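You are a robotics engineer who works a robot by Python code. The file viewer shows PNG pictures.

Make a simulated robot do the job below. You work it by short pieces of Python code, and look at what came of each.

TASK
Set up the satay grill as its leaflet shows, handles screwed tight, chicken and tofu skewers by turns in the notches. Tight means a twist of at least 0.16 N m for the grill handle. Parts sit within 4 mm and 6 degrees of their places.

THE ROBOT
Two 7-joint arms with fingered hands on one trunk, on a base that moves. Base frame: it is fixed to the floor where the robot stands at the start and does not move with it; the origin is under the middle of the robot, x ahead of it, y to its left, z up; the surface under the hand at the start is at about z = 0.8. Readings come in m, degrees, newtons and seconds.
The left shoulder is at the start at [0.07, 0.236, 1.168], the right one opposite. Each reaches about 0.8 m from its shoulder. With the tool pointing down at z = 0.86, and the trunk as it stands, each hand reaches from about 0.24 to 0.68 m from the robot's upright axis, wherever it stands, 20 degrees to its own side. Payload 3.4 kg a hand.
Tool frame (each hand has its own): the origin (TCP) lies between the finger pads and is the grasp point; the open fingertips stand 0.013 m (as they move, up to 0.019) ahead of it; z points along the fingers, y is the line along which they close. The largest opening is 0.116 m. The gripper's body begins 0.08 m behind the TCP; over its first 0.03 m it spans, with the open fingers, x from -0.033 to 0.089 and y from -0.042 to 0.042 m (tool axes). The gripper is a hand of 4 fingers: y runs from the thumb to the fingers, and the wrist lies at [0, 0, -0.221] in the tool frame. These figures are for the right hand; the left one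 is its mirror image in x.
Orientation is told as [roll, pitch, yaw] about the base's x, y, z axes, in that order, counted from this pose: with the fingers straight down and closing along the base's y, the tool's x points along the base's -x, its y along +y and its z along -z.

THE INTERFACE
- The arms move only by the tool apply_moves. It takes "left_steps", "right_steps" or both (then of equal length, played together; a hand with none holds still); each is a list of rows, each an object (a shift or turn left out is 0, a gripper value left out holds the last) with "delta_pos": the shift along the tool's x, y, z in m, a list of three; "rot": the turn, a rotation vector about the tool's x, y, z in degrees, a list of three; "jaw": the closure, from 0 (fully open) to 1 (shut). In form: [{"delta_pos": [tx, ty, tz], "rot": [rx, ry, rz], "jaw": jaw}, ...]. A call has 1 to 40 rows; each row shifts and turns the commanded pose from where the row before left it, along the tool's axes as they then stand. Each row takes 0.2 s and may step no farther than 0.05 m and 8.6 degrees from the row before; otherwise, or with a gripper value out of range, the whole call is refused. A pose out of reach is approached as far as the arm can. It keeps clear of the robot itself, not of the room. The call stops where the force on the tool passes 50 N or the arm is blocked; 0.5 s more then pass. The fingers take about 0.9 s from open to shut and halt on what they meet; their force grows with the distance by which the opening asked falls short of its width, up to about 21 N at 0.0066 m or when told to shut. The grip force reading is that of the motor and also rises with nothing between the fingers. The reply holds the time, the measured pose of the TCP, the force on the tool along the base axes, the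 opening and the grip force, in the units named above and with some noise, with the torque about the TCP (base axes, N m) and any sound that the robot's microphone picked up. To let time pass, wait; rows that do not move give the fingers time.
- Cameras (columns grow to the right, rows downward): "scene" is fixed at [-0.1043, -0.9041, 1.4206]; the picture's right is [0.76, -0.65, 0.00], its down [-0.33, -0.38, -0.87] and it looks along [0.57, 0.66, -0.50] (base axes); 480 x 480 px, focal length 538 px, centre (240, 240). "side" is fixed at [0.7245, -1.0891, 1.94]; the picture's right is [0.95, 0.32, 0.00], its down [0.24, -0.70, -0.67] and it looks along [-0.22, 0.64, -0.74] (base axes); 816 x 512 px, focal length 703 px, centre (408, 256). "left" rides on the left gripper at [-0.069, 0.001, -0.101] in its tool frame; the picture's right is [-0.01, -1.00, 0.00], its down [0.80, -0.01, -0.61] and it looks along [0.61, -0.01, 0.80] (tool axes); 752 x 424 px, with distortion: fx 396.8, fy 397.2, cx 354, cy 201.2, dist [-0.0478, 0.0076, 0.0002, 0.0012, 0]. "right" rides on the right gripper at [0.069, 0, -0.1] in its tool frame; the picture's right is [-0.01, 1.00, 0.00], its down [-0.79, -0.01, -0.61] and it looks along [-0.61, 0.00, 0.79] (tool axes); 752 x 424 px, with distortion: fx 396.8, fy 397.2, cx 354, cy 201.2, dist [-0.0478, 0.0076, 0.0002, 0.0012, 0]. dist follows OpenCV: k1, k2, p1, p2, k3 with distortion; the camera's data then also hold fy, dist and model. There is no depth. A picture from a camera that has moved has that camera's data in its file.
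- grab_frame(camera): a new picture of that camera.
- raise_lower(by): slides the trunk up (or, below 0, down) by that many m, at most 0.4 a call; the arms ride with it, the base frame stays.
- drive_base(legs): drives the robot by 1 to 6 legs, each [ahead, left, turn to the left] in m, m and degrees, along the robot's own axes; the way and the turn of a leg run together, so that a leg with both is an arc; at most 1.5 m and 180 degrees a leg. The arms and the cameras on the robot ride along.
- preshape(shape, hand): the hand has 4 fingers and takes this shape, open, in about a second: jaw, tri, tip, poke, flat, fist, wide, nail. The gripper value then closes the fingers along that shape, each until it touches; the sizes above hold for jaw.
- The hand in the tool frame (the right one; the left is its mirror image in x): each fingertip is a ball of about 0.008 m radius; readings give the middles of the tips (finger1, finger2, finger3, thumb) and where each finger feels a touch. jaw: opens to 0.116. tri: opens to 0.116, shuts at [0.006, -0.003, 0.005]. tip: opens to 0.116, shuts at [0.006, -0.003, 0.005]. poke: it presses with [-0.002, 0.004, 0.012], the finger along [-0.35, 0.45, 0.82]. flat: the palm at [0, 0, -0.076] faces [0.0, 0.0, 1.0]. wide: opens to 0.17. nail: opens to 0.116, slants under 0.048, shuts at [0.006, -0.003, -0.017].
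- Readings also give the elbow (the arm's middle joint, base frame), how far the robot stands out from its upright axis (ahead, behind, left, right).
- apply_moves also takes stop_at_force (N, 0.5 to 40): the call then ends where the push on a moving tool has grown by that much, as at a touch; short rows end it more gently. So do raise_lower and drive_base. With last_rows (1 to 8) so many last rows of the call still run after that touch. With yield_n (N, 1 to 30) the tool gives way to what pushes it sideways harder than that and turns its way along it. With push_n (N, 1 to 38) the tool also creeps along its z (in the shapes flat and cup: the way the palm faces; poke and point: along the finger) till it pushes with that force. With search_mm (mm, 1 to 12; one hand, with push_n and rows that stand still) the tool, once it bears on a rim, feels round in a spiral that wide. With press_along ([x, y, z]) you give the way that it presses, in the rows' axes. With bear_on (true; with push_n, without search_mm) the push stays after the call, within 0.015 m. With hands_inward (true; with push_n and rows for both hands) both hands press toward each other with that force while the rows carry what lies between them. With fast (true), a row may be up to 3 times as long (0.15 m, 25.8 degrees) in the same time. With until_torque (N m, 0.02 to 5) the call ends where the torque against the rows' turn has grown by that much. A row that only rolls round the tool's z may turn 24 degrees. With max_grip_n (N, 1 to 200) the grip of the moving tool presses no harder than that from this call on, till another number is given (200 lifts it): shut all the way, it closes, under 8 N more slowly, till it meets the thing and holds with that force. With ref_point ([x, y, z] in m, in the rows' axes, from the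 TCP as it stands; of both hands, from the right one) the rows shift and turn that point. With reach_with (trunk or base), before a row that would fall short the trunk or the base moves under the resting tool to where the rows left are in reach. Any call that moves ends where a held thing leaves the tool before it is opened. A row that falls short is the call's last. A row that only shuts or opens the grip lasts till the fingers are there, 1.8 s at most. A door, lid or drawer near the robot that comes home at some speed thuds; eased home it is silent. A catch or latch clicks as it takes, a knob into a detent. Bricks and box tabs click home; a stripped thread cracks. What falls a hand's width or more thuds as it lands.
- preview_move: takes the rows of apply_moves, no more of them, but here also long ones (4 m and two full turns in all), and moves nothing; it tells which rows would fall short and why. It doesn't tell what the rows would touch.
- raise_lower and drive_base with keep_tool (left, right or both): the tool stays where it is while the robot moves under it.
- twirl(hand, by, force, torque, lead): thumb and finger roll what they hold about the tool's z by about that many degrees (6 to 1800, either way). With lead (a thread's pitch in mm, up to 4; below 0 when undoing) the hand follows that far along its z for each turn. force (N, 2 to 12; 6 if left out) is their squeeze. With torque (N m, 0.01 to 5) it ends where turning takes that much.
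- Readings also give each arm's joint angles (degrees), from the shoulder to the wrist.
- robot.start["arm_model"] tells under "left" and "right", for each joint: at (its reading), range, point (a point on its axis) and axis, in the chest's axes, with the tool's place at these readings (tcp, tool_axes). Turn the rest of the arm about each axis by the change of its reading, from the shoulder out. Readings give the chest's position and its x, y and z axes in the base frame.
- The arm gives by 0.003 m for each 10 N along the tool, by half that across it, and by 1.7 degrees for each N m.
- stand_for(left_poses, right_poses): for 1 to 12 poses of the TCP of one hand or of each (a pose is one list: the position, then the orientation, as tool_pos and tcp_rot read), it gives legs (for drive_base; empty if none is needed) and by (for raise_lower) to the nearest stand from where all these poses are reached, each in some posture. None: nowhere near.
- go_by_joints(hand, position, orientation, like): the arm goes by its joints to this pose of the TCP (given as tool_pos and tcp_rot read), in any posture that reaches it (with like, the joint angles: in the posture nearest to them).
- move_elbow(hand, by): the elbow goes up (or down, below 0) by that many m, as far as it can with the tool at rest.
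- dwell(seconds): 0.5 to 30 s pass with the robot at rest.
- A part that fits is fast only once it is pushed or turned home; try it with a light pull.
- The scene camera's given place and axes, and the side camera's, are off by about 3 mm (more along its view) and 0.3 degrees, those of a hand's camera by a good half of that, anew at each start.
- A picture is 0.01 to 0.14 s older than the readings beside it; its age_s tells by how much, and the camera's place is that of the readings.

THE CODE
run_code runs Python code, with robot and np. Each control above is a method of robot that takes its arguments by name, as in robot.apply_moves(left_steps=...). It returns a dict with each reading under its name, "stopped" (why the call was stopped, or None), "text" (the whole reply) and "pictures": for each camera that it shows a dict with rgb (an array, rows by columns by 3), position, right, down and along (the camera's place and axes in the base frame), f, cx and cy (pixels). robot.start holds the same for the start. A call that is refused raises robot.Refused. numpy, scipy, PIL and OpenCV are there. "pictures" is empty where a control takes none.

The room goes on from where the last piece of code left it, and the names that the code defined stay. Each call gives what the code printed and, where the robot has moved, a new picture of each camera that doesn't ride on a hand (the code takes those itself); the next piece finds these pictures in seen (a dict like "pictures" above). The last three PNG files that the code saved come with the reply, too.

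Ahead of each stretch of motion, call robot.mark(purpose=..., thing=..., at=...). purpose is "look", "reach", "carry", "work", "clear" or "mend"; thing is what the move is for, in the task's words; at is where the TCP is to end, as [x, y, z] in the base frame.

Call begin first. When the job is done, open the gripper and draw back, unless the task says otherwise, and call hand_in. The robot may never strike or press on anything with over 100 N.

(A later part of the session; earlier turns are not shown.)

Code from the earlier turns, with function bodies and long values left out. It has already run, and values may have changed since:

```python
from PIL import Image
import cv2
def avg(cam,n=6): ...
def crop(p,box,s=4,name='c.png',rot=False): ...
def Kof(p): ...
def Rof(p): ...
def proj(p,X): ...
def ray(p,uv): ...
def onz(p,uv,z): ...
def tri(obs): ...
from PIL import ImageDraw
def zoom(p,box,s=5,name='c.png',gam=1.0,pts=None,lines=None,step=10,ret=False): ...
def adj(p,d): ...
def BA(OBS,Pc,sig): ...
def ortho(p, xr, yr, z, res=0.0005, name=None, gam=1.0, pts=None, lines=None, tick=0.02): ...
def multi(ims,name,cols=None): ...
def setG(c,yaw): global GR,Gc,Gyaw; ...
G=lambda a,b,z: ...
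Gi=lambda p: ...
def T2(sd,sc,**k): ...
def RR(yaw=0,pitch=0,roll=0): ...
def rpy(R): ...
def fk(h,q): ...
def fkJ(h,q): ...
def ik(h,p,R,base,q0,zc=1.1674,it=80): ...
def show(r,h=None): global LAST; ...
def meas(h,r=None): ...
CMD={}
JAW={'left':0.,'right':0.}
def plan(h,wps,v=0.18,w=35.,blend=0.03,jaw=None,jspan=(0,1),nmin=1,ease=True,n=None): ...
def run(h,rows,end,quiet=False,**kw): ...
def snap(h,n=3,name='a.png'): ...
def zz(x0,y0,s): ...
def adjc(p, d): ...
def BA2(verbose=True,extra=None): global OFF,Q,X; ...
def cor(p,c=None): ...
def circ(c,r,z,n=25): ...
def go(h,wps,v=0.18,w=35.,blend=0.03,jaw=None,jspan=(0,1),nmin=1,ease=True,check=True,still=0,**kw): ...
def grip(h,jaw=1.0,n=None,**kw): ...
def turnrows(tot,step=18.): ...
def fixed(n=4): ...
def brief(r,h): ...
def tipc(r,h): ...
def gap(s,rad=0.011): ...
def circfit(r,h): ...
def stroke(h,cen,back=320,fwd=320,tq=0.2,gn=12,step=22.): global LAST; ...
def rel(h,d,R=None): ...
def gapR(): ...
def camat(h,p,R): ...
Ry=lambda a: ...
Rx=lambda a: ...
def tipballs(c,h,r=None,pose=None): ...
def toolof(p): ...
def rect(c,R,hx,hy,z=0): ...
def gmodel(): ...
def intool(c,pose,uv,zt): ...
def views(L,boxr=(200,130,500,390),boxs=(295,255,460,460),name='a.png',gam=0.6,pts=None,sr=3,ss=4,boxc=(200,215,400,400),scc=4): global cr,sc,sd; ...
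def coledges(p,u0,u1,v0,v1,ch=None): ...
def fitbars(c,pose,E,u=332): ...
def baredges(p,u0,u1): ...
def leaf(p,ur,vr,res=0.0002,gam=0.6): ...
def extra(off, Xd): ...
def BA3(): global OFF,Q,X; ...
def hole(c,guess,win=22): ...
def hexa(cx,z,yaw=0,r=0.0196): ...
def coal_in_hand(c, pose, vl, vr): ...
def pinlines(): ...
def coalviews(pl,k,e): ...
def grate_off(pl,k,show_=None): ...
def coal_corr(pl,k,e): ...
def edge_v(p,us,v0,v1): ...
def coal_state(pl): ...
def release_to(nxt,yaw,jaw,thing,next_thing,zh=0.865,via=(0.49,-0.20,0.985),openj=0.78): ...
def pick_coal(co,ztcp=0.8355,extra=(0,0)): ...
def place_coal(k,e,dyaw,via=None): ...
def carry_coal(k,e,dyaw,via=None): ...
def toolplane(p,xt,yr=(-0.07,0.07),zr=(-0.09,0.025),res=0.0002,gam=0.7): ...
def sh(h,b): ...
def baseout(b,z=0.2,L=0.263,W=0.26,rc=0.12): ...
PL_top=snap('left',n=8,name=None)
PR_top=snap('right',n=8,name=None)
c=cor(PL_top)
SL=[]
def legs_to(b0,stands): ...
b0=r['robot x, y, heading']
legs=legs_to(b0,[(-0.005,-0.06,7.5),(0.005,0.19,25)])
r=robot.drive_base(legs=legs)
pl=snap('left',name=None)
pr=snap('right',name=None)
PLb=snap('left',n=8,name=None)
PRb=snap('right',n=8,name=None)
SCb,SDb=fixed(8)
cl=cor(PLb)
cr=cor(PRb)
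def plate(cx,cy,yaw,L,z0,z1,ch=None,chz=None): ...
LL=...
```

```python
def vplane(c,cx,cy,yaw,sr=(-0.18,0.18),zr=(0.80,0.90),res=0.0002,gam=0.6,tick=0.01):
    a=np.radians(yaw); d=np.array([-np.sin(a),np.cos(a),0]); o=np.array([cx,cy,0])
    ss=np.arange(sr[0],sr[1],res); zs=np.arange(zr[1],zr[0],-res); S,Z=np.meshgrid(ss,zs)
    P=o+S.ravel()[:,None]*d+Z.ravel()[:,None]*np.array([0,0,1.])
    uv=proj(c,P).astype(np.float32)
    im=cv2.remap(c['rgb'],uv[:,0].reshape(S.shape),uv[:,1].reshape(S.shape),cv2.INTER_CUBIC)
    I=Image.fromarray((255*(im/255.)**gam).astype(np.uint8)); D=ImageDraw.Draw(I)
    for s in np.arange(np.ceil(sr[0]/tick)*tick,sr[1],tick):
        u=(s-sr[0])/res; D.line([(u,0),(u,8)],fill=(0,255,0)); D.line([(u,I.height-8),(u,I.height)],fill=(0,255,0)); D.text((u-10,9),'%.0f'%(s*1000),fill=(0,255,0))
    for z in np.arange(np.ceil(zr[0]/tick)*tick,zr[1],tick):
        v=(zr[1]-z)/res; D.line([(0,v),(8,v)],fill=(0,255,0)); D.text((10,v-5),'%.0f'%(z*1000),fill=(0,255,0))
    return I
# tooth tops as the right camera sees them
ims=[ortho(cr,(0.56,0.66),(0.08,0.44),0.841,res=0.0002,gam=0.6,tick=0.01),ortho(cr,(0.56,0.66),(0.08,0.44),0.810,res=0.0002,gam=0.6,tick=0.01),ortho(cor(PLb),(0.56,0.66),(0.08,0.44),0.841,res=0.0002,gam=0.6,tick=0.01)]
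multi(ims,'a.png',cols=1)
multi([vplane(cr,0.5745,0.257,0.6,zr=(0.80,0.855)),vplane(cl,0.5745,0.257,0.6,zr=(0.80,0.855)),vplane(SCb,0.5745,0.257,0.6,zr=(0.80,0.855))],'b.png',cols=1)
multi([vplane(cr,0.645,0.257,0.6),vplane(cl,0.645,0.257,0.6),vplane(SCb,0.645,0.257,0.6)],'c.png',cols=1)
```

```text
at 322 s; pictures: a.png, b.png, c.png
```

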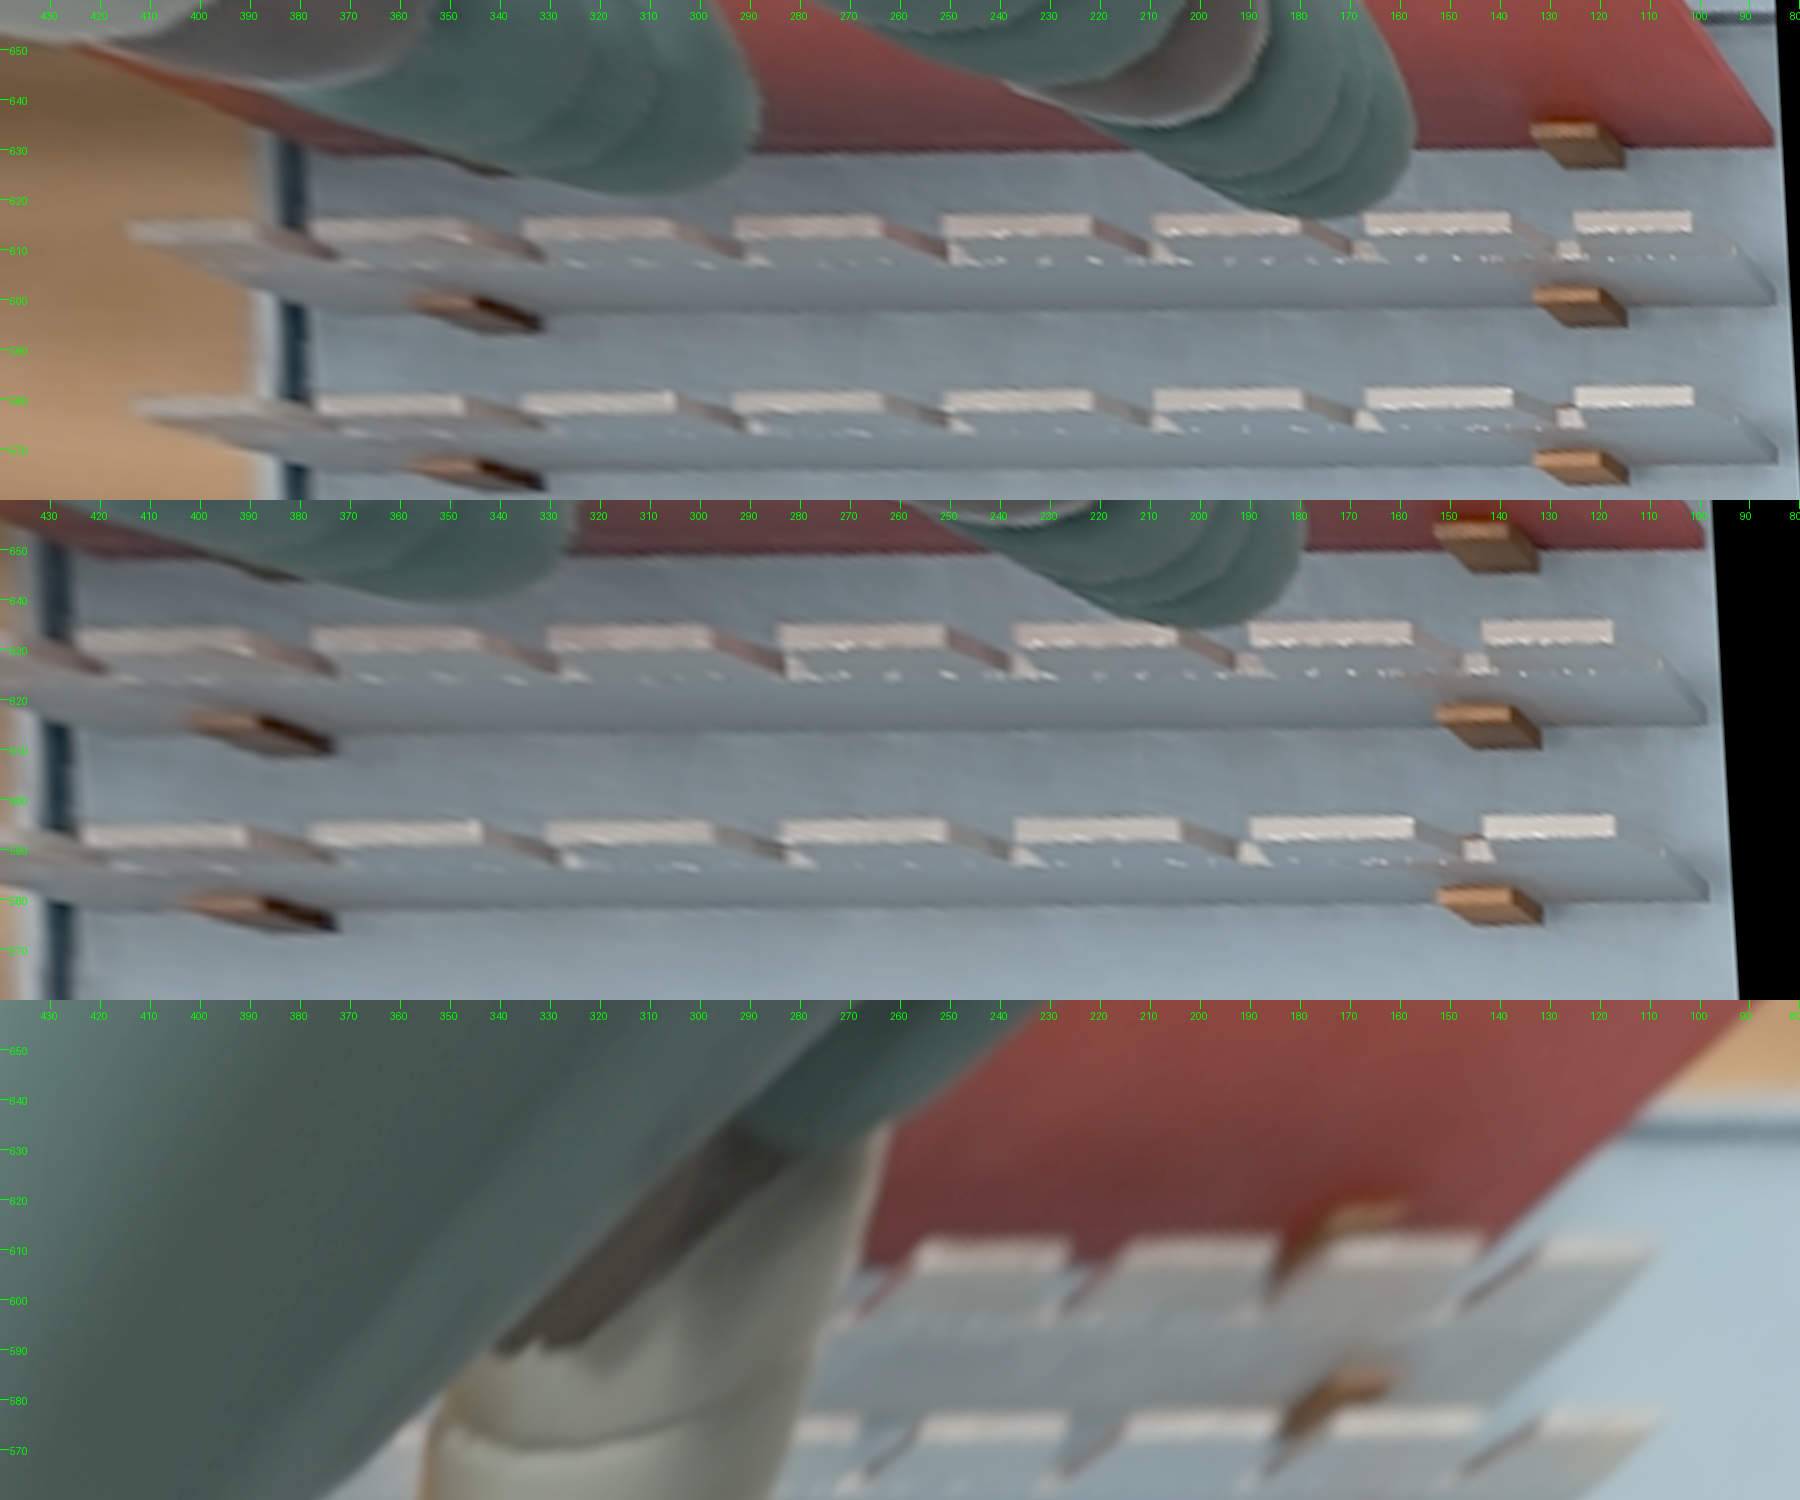

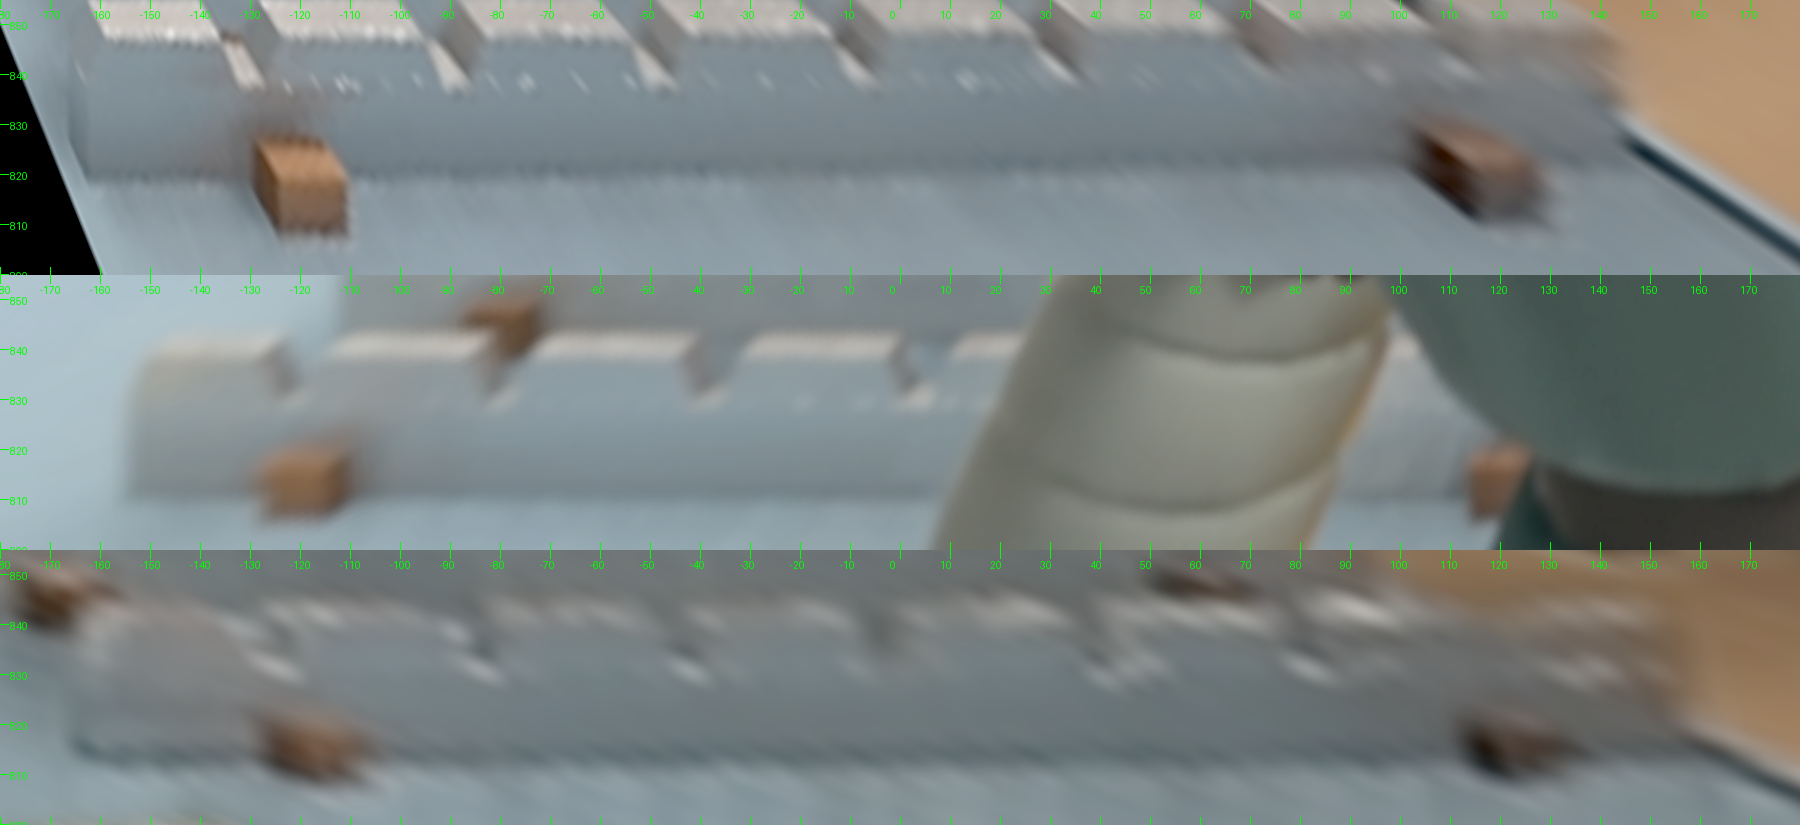

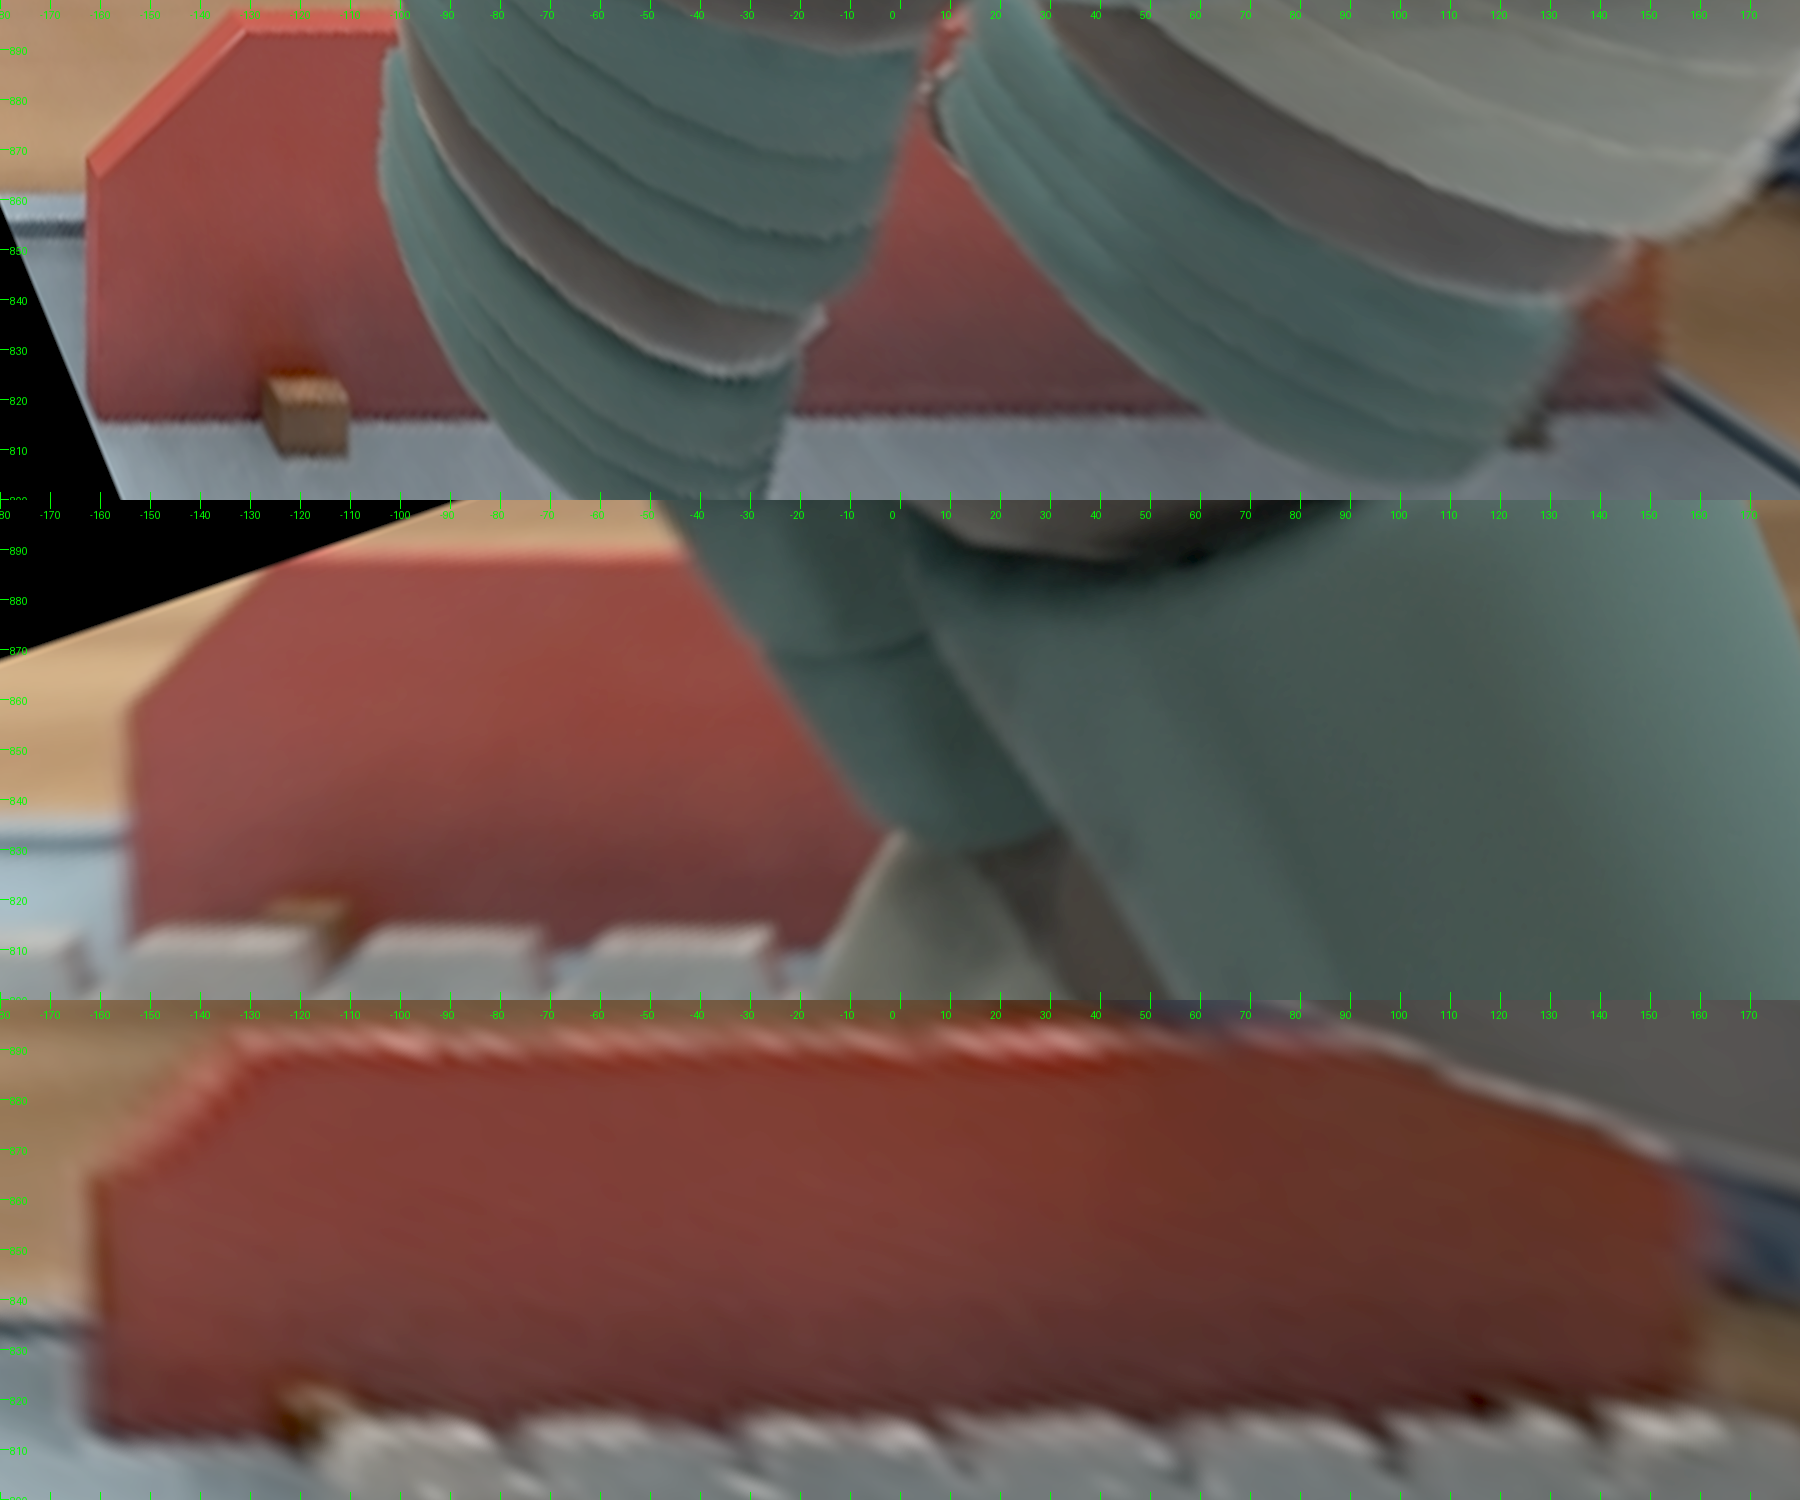

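```python
robot.mark(purpose='reach',thing='wind screen',at=[0.649,0.2574,0.876])
r=robot.preshape(shape='jaw',hand='right'); JAW['right']=0
CMD['right']=toolof(snap('right',n=1,name=None))
Rs=RR(90.4)
r=go('right',[((0.649,0.2574,0.985),Rs),((0.649,0.2574,0.92),Rs)],v=0.18,w=35,blend=0.04,jaw=0.76,jspan=(0.2,0.9),still=2)
pr=snap('right',n=6,name=None); cr=cor(pr); print(toolof(pr)[0],rpy(toolof(pr)[1]))
LL=[plate(0.5798,0.2574,0.35,0.318,0.811,0.841),plate(0.6148,0.2574,0.35,0.318,0.811,0.841),plate(0.6498,0.2574,0.35,0.318,0.811,0.891,0.03,0.861)]
zoom(cr,(150,0,650,424),3,name='a.png',gam=0.6,lines=LL,step=20)
```

```text
right pos [0.6492, 0.2568, 0.919] rot [0.1, -0.2, 90.3] F [-0.2, -0.4, 0.5] T [0.02, -0.03, 0.02] w 0.0275 gf 0.0
  tips [[0.0189, 0.0224, 0.0053], [-0.0191, 0.0232, 0.0049], [-0.0193, -0.0222, 0.0042], [0.0189, -0.0222, 0.005]] q [77.9, 22.8, -68.0, 50.0, -109.6, 95.5, 49.2]
  clock 327.1 stopped None {'left_mean force': [-0.07, -0.03, -0.17], 'right_mean force': [0.23, -0.09, -0.12], "right joints allow a turn about the tool's z of": [130.0, -220.0]}
  err mm [ 0.2 -0.6 -1. ] deg [ 0.1994  0.1012 -0.0998]
[0.6507 0.2571 0.9201] [ 0.0251 -0.0432 90.3705]
at 327 s; pictures: scene, side, a.png
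```

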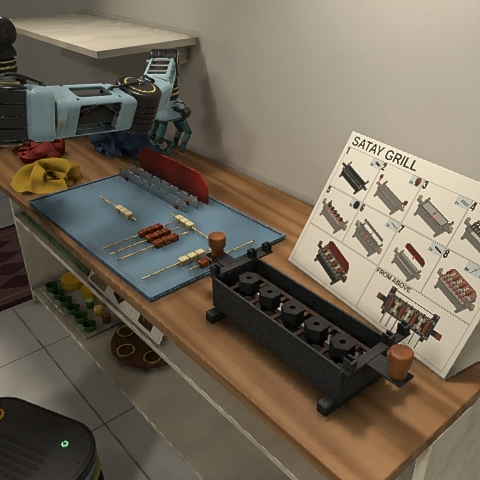

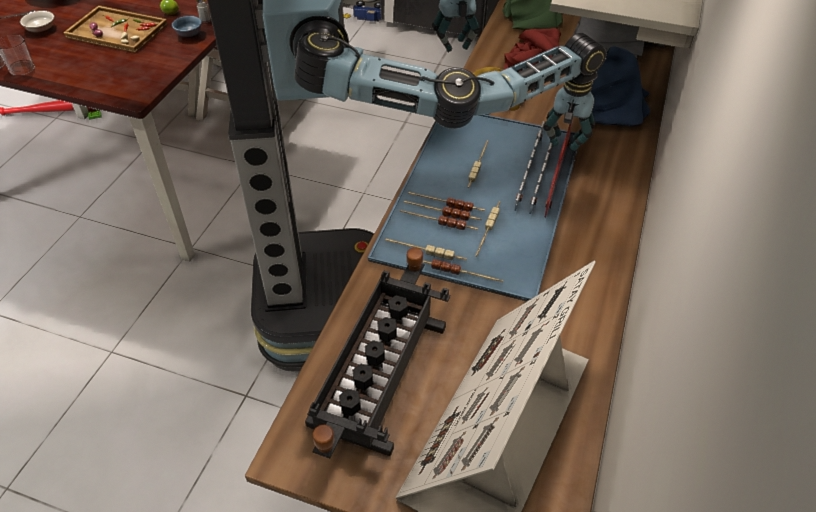

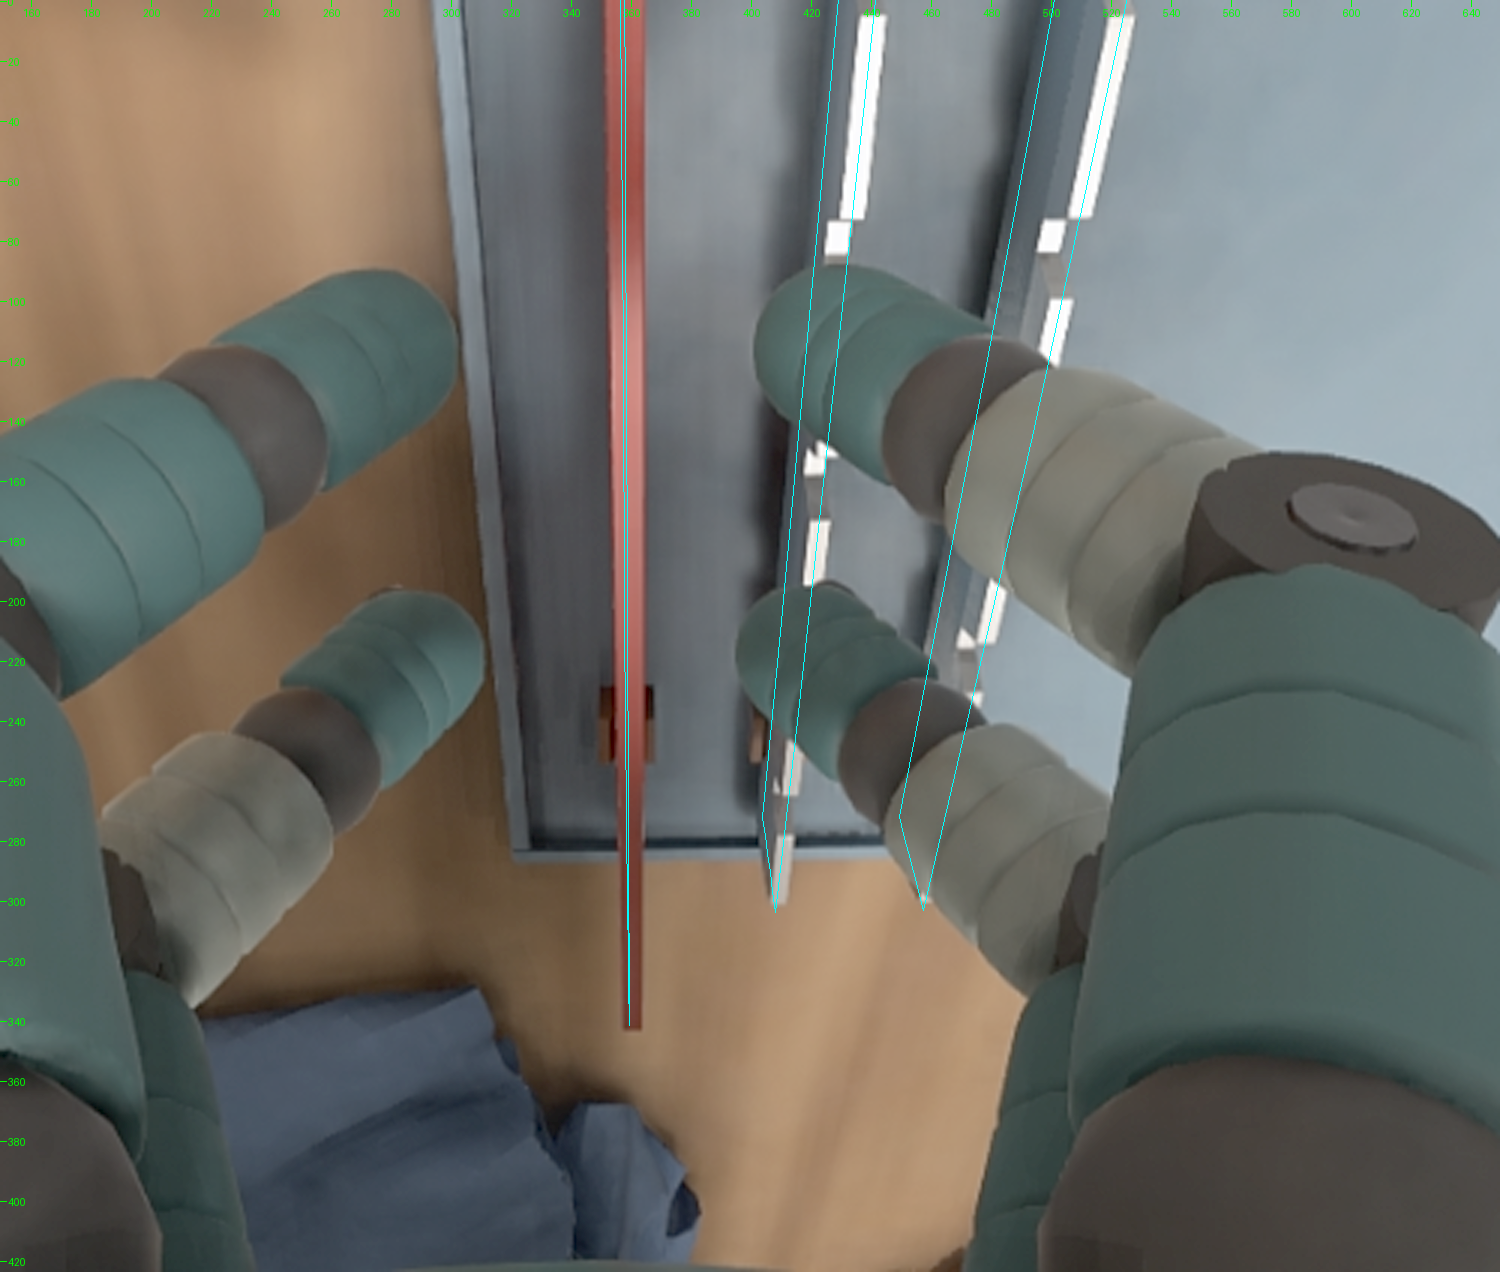

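```python
PRs=pr
ims=[ortho(cr,(0.56,0.66),(0.18,0.44),0.841,res=0.0002,gam=0.8,tick=0.01),ortho(cr,(0.62,0.68),(0.18,0.44),0.891,res=0.0002,gam=0.8,tick=0.01)]
multi(ims,'a.png',cols=1)
pose=toolof(pr)
print('far top corner',onz(cr,[[360.5,342.6]],0.891), onz(cr,[[360.5,342.6]],0.861))
print(intool(cr,pose,[[351.7,116],[353.3,217]],0.005)*1000)
print(intool(cr,pose,[[358.2,5],[359,116],[359.6,217],[360.5,340]],0.029)*1000)
```

```text
far top corner [0.6485 0.3873 0.891 ] [0.6479 0.4334 0.861 ]
[[ 18.8934  -1.2219   5.    ]
 [-18.5636  -1.2365   5.    ]]
[[  43.8305    0.9815   29.    ]
 [   7.6611    1.0859   29.    ]
 [ -38.3317    1.1515   29.    ]
 [-127.4964    1.3522   29.    ]]
at 327 s; pictures: a.png
```

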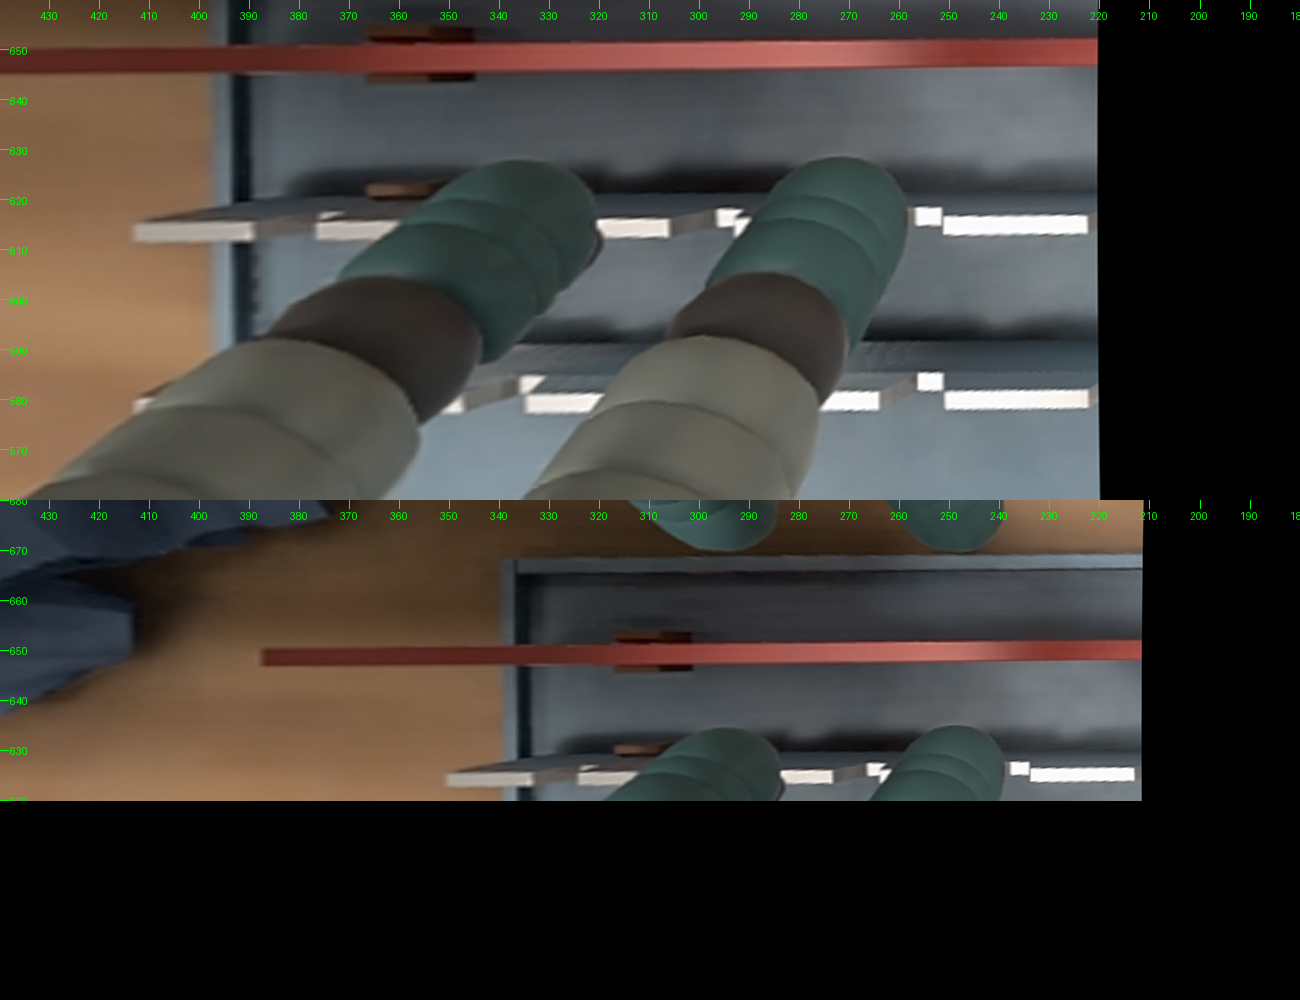

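```python
r=go('right',[rel('right',(-0.002,0.0003,-0.02)),rel('right',(-0.002,0.0003,-0.046))],v=0.08,blend=0.005)
r=run('right',[{'jaw':1.0}]*3,CMD['right'],max_grip_n=18)
PRg=snap('right',name=None); print(toolof(PRg)[0])
robot.mark(purpose='carry',thing='wind screen',at=G(0.08,0,0.95).tolist())
r=go('right',[rel('right',(0,0,0.045))],v=0.07,still=2)
pr=snap('right',n=6,name=None); cr=cor(pr); print(toolof(pr)[0],rpy(toolof(pr)[1]))
multi([zoom(PRg,(200,0,520,424),2,gam=0.6,step=20,ret=True),zoom(pr,(200,0,520,424),2,gam=0.6,step=20,ret=True)],'a.png')
```

```text
right pos [0.6484, 0.2582, 0.8719] rot [0.1, -0.1, 90.3] F [0.5, 0.2, -0.5] T [0.01, 0.02, -0.01] w 0.0275 gf 0.1
  tips [[0.0189, 0.0224, 0.0053], [-0.0191, 0.0232, 0.0049], [-0.0193, -0.0222, 0.0042], [0.0189, -0.0222, 0.005]] q [73.8, 22.2, -69.3, 48.8, -110.6, 90.4, 48.8]
  clock 328.7 stopped None {"right joints allow a turn about the tool's z of": [130.0, -220.0]}
  err mm [ 1.4  0.5 -2.1] deg [ 0.0994  0.1006 -0.0999]
right pos [0.6486, 0.2582, 0.8715] rot [0.1, -0.2, 90.4] F [0.1, 0.0, 0.1] T [-0.02, 0.0, 0.04] w 0.0001 gf 17.7
  tips [[0.0191, 0.0082, 0.0053], [-0.019, 0.008, 0.0047], [-0.0185, -0.0076, 0.0041], [0.0185, -0.0059, 0.0046]] q [73.8, 22.2, -69.3, 48.8, -110.6, 90.4, 48.8]
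  clock 330.4 stopped None {'left_mean force': [0.07, 0.05, -0.13], 'right_mean force': [0.1, -0.14, 0.19], 'right_touch': [[0.0193, 0.0037, 0.0055], [-0.019, 0.0031, 0.005], [-0.0189, -0.0015, 0.0041], [0.0192, -0.0012, 0.0041]], "right joints allow a turn about the tool's z of": [130.0, -220.0]}
  err mm [ 1.6  0.5 -2.5] deg [0.1993 0.1014 0.0002]
[0.6465 0.2575 0.8725]
right pos [0.6478, 0.2572, 0.916] rot [0.1, -0.2, 90.4] F [-0.4, 0.7, -2.6] T [-0.02, -0.02, -0.02] w 0.0001 gf 18.2
  tips [[0.0191, 0.0082, 0.0053], [-0.019, 0.008, 0.0047], [-0.0187, -0.0059, 0.0042], [0.0185, -0.0059, 0.0046]] q [77.6, 23.4, -68.3, 51.4, -109.3, 95.3, 50.0]
  clock 332.3 stopped None {'left_mean force': [-0.07, 0.34, 0.09], 'right_mean force': [0.05, 0.09, -2.37], 'right_touch': [[0.0184, 0.0036, 0.005], [-0.0192, 0.0027, 0.0051], [-0.0189, -0.0018, 0.0041], [0.0186, -0.0016, 0.0038]], "right joints allow a turn about the tool's z of": [120.0, -220.0]}
  err mm [ 0.8 -0.5 -3. ] deg [0.1993 0.1014 0.0002]
[0.6479 0.2561 0.9175] [ 0.0241 -0.2357 90.2817]
at 332 s; pictures: scene, side, a.png
```

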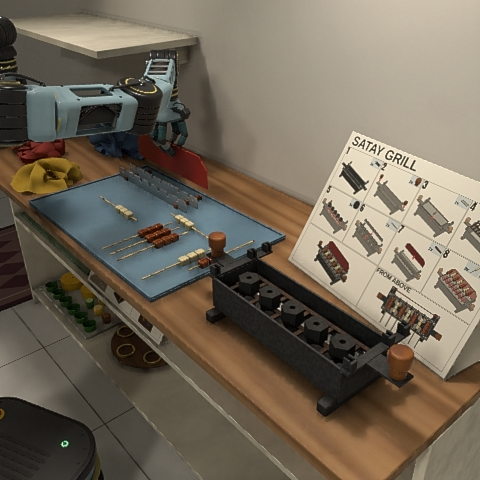

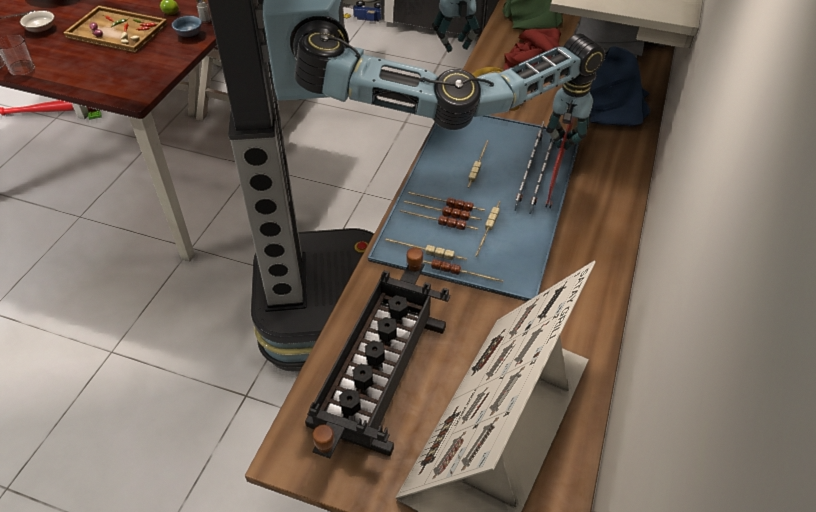

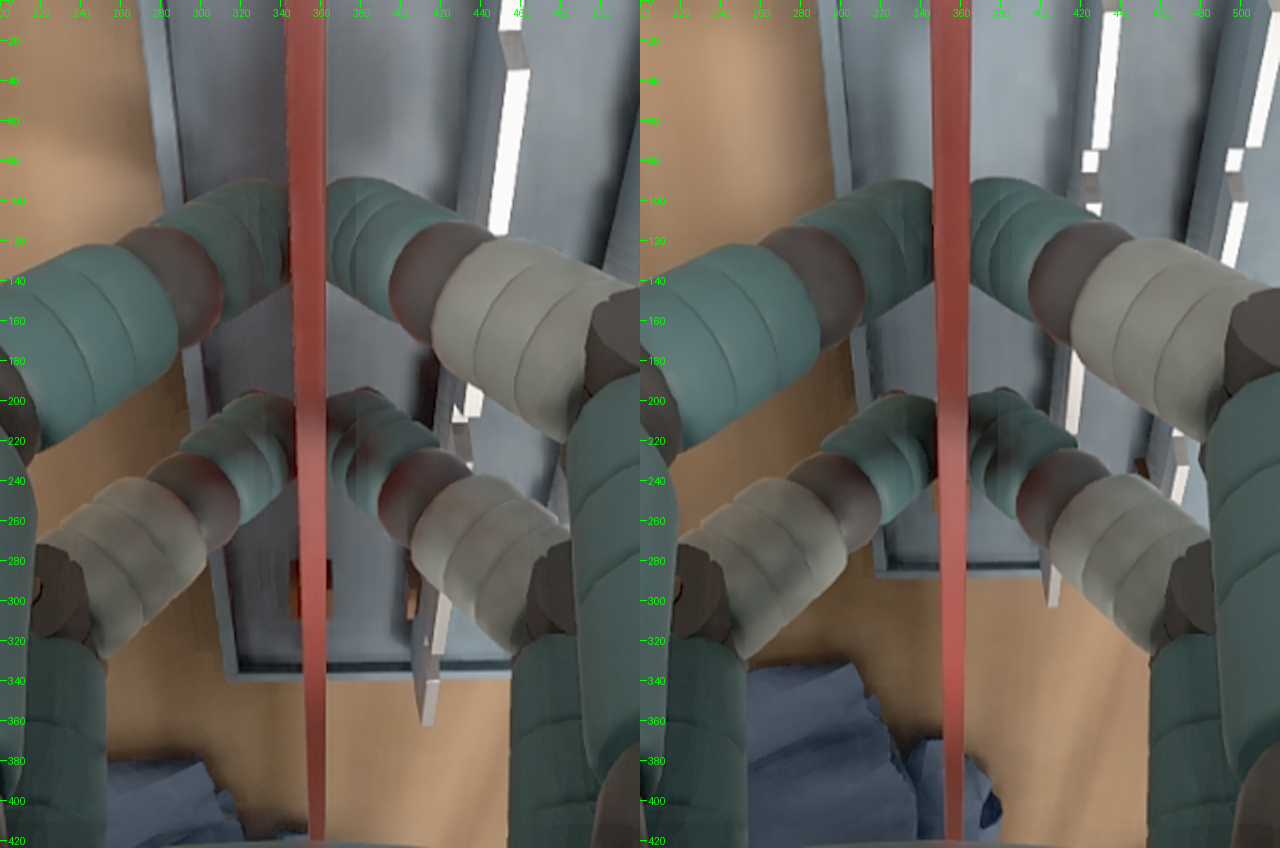

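```python
robot.mark(purpose='carry',thing='wind screen',at=[0.285,-0.749,1.05])
r=go('right',[((0.635,0.23,0.98),None),((0.547,0.053,1.05),None)],v=0.18,blend=0.04)
b0=r['robot x, y, heading']; legs=legs_to(b0,[(-0.008,-0.03,2),(0.015,-0.25,-22)]); print(b0,legs)
r=robot.drive_base(legs=legs)
print(r['text'])
pl=snap('left',name=None); pr=snap('right',name=None)
CMD['left']=toolof(pl); CMD['right']=toolof(pr)
Image.fromarray(np.vstack([pl['rgb'],pr['rgb']])).save('a.png')
```

```text
right pos [0.5479, 0.0513, 1.0486] rot [0.3, 0.0, 90.5] F [0.3, 0.8, -2.8] T [0.0, 0.0, -0.02] w 0.0001 gf 18.0
  tips [[0.0191, 0.0082, 0.0053], [-0.019, 0.0071, 0.0045], [-0.0187, -0.0059, 0.0042], [0.0185, -0.0059, 0.0046]] q [82.3, 71.4, -62.6, 104.1, -87.4, 110.2, 57.7]
  clock 335.5 stopped None {'right_touch': [[0.0186, 0.0025, 0.0044], [-0.0195, 0.0027, 0.0053], [-0.0188, -0.002, 0.0038], [0.0188, -0.0014, 0.0048]], "right joints allow a turn about the tool's z of": [110.0, -230.0]}
  err mm [ 0.9 -1.7 -1.4] deg [-0.0024  0.3     0.1   ]
[-0.0056, 0.1891, 25.5] [[-0.054791446921530665, -0.21374567736594588, -23.5], [0.06130035123225286, -0.2142265374055592, -24.0]]
clock: 339.0
left_tool_pos: [0.4224, -0.3237, 1.0012]
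left_tcp_rot: [0.2, 0.2, 77.0]
left_contact_force: [-0.4, 0.4, 0.0]
left_ft_torque: [0.0, 0.02, 0.02]
left_grip_width: 0.0264
left_gripper_force: 0.0
left_shape: jaw
left_fingertips: [[-0.0186, 0.0213, 0.0038], [0.0186, 0.0215, 0.0047], [0.0189, -0.0211, 0.0043], [-0.019, -0.0207, 0.0045]]
left_joint angles: [86.8, 35.7, -76.5, 113.2, -87.8, 101.3, 86.6]
left_elbow: [0.4446, -0.021, 1.1615]
right_tool_pos: [0.2872, -0.7495, 1.048]
right_tcp_rot: [0.1, 0.0, 42.7]
right_contact_force: [0.2, -0.5, -2.7]
right_ft_torque: [-0.02, -0.01, -0.01]
right_grip_width: 0.0001
right_gripper_force: 17.7
right_shape: jaw
right_fingertips: [[0.0191, 0.0082, 0.0053], [-0.019, 0.0071, 0.0045], [-0.0187, -0.0059, 0.0042], [0.0185, -0.0059, 0.0046]]
right_touch: [[0.0181, 0.0029, 0.0043], [-0.0195, 0.0025, 0.0049], [-0.0192, -0.0019, 0.0041], [0.0183, -0.001, 0.004]]
right_joint angles: [82.3, 71.4, -62.6, 104.1, -87.4, 110.1, 57.7]
right_elbow: [0.0027, -0.77, 1.1683]
trunk travel left (down, up): [-0.675, 0.265]
robot x, y, heading: [0.013, -0.2509, -21.8]
stands out: [0.497, 0.263, 0.436, 0.558]
chest position: [0.0176, -0.2548, 1.1682]
chest axes: [[0.9261, -0.3772, -0.0032], [0.3773, 0.9261, 0.0023], [0.0021, -0.0033, 1.0]]
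at 339 s; pictures: scene, side, a.png
```

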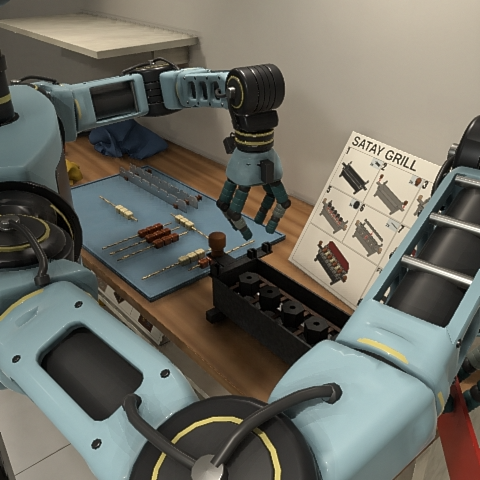

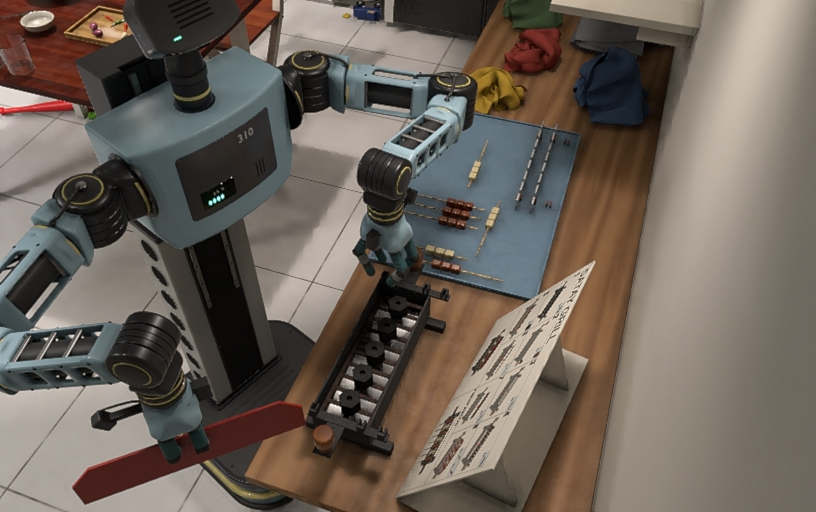

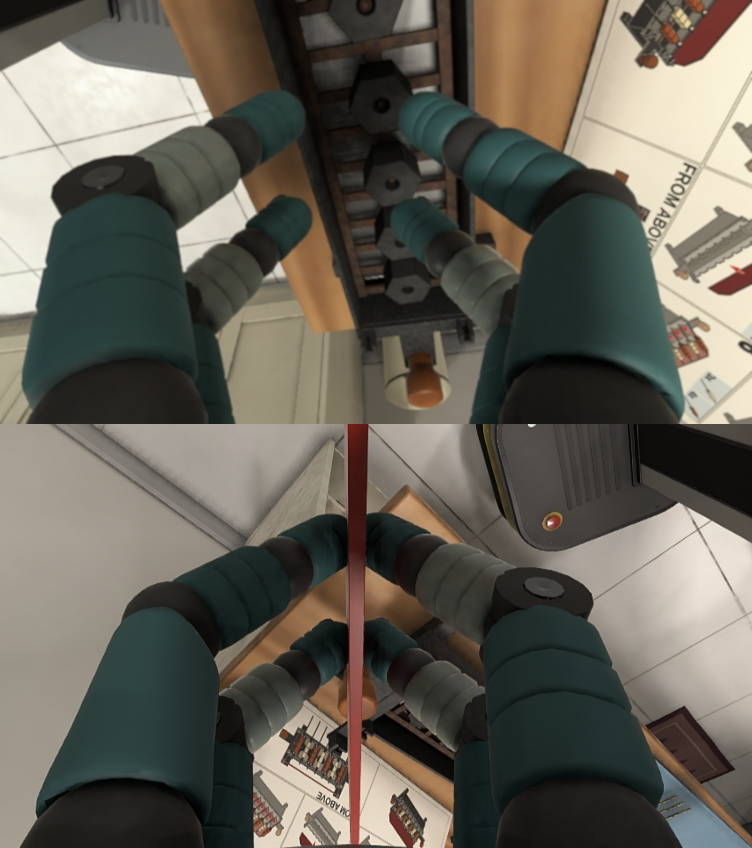

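```python
robot.mark(purpose='reach',thing='notched rail',at=[0.578,0.2585,0.8385])
Rs=RR(90.4)
r=go('left',[((0.578,0.2585,0.94),Rs),((0.578,0.2585,0.866),Rs)],v=0.22,w=35,blend=0.05,jaw=0.93,jspan=(0.2,0.8),still=2)
pl=snap('left',n=6,name=None); cl=cor(pl); print(toolof(pl)[0],rpy(toolof(pl)[1]))
LL=[plate(0.5798,0.2574,0.35,0.318,0.811,0.841),plate(0.6148,0.2574,0.35,0.318,0.811,0.841)]
zoom(cl,(150,0,650,424),3,name='a.png',gam=0.6,lines=LL,step=20)
ortho(cl,(0.56,0.63),(0.08,0.32),0.841,res=0.0002,gam=0.8,tick=0.01,name='b.png')
```

```text
left pos [0.5757, 0.26, 0.8659] rot [0.2, 0.1, 90.5] F [-0.1, -0.8, 0.5] T [0.01, -0.03, -0.02] w 0.0074 gf 0.0
  tips [[-0.0196, 0.0122, 0.0052], [0.0182, 0.0116, 0.0033], [0.0191, -0.012, 0.0045], [-0.0193, -0.0123, 0.0057]] q [64.7, 92.6, -82.4, 63.1, -80.7, 75.0, -8.0]
  clock 343.9 stopped None {'left_mean force': [0.2, 0.28, -0.32], 'right_mean force': [-0.02, -0.09, -2.71], 'right_touch': [[0.0185, 0.0027, 0.0049], [-0.0184, 0.0017, 0.005], [-0.0196, -0.0016, 0.0031], [0.0194, -0.0005, 0.0044]], "left joints allow a turn about the tool's z of": [160.0, -180.0]}
  err mm [-2.3  1.5 -0.1] deg [-0.1016  0.1992  0.0998]
[0.5767 0.2598 0.8662] [ 0.1897  0.1634 90.4375]
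at 344 s; pictures: scene, side, a.png, b.png
```

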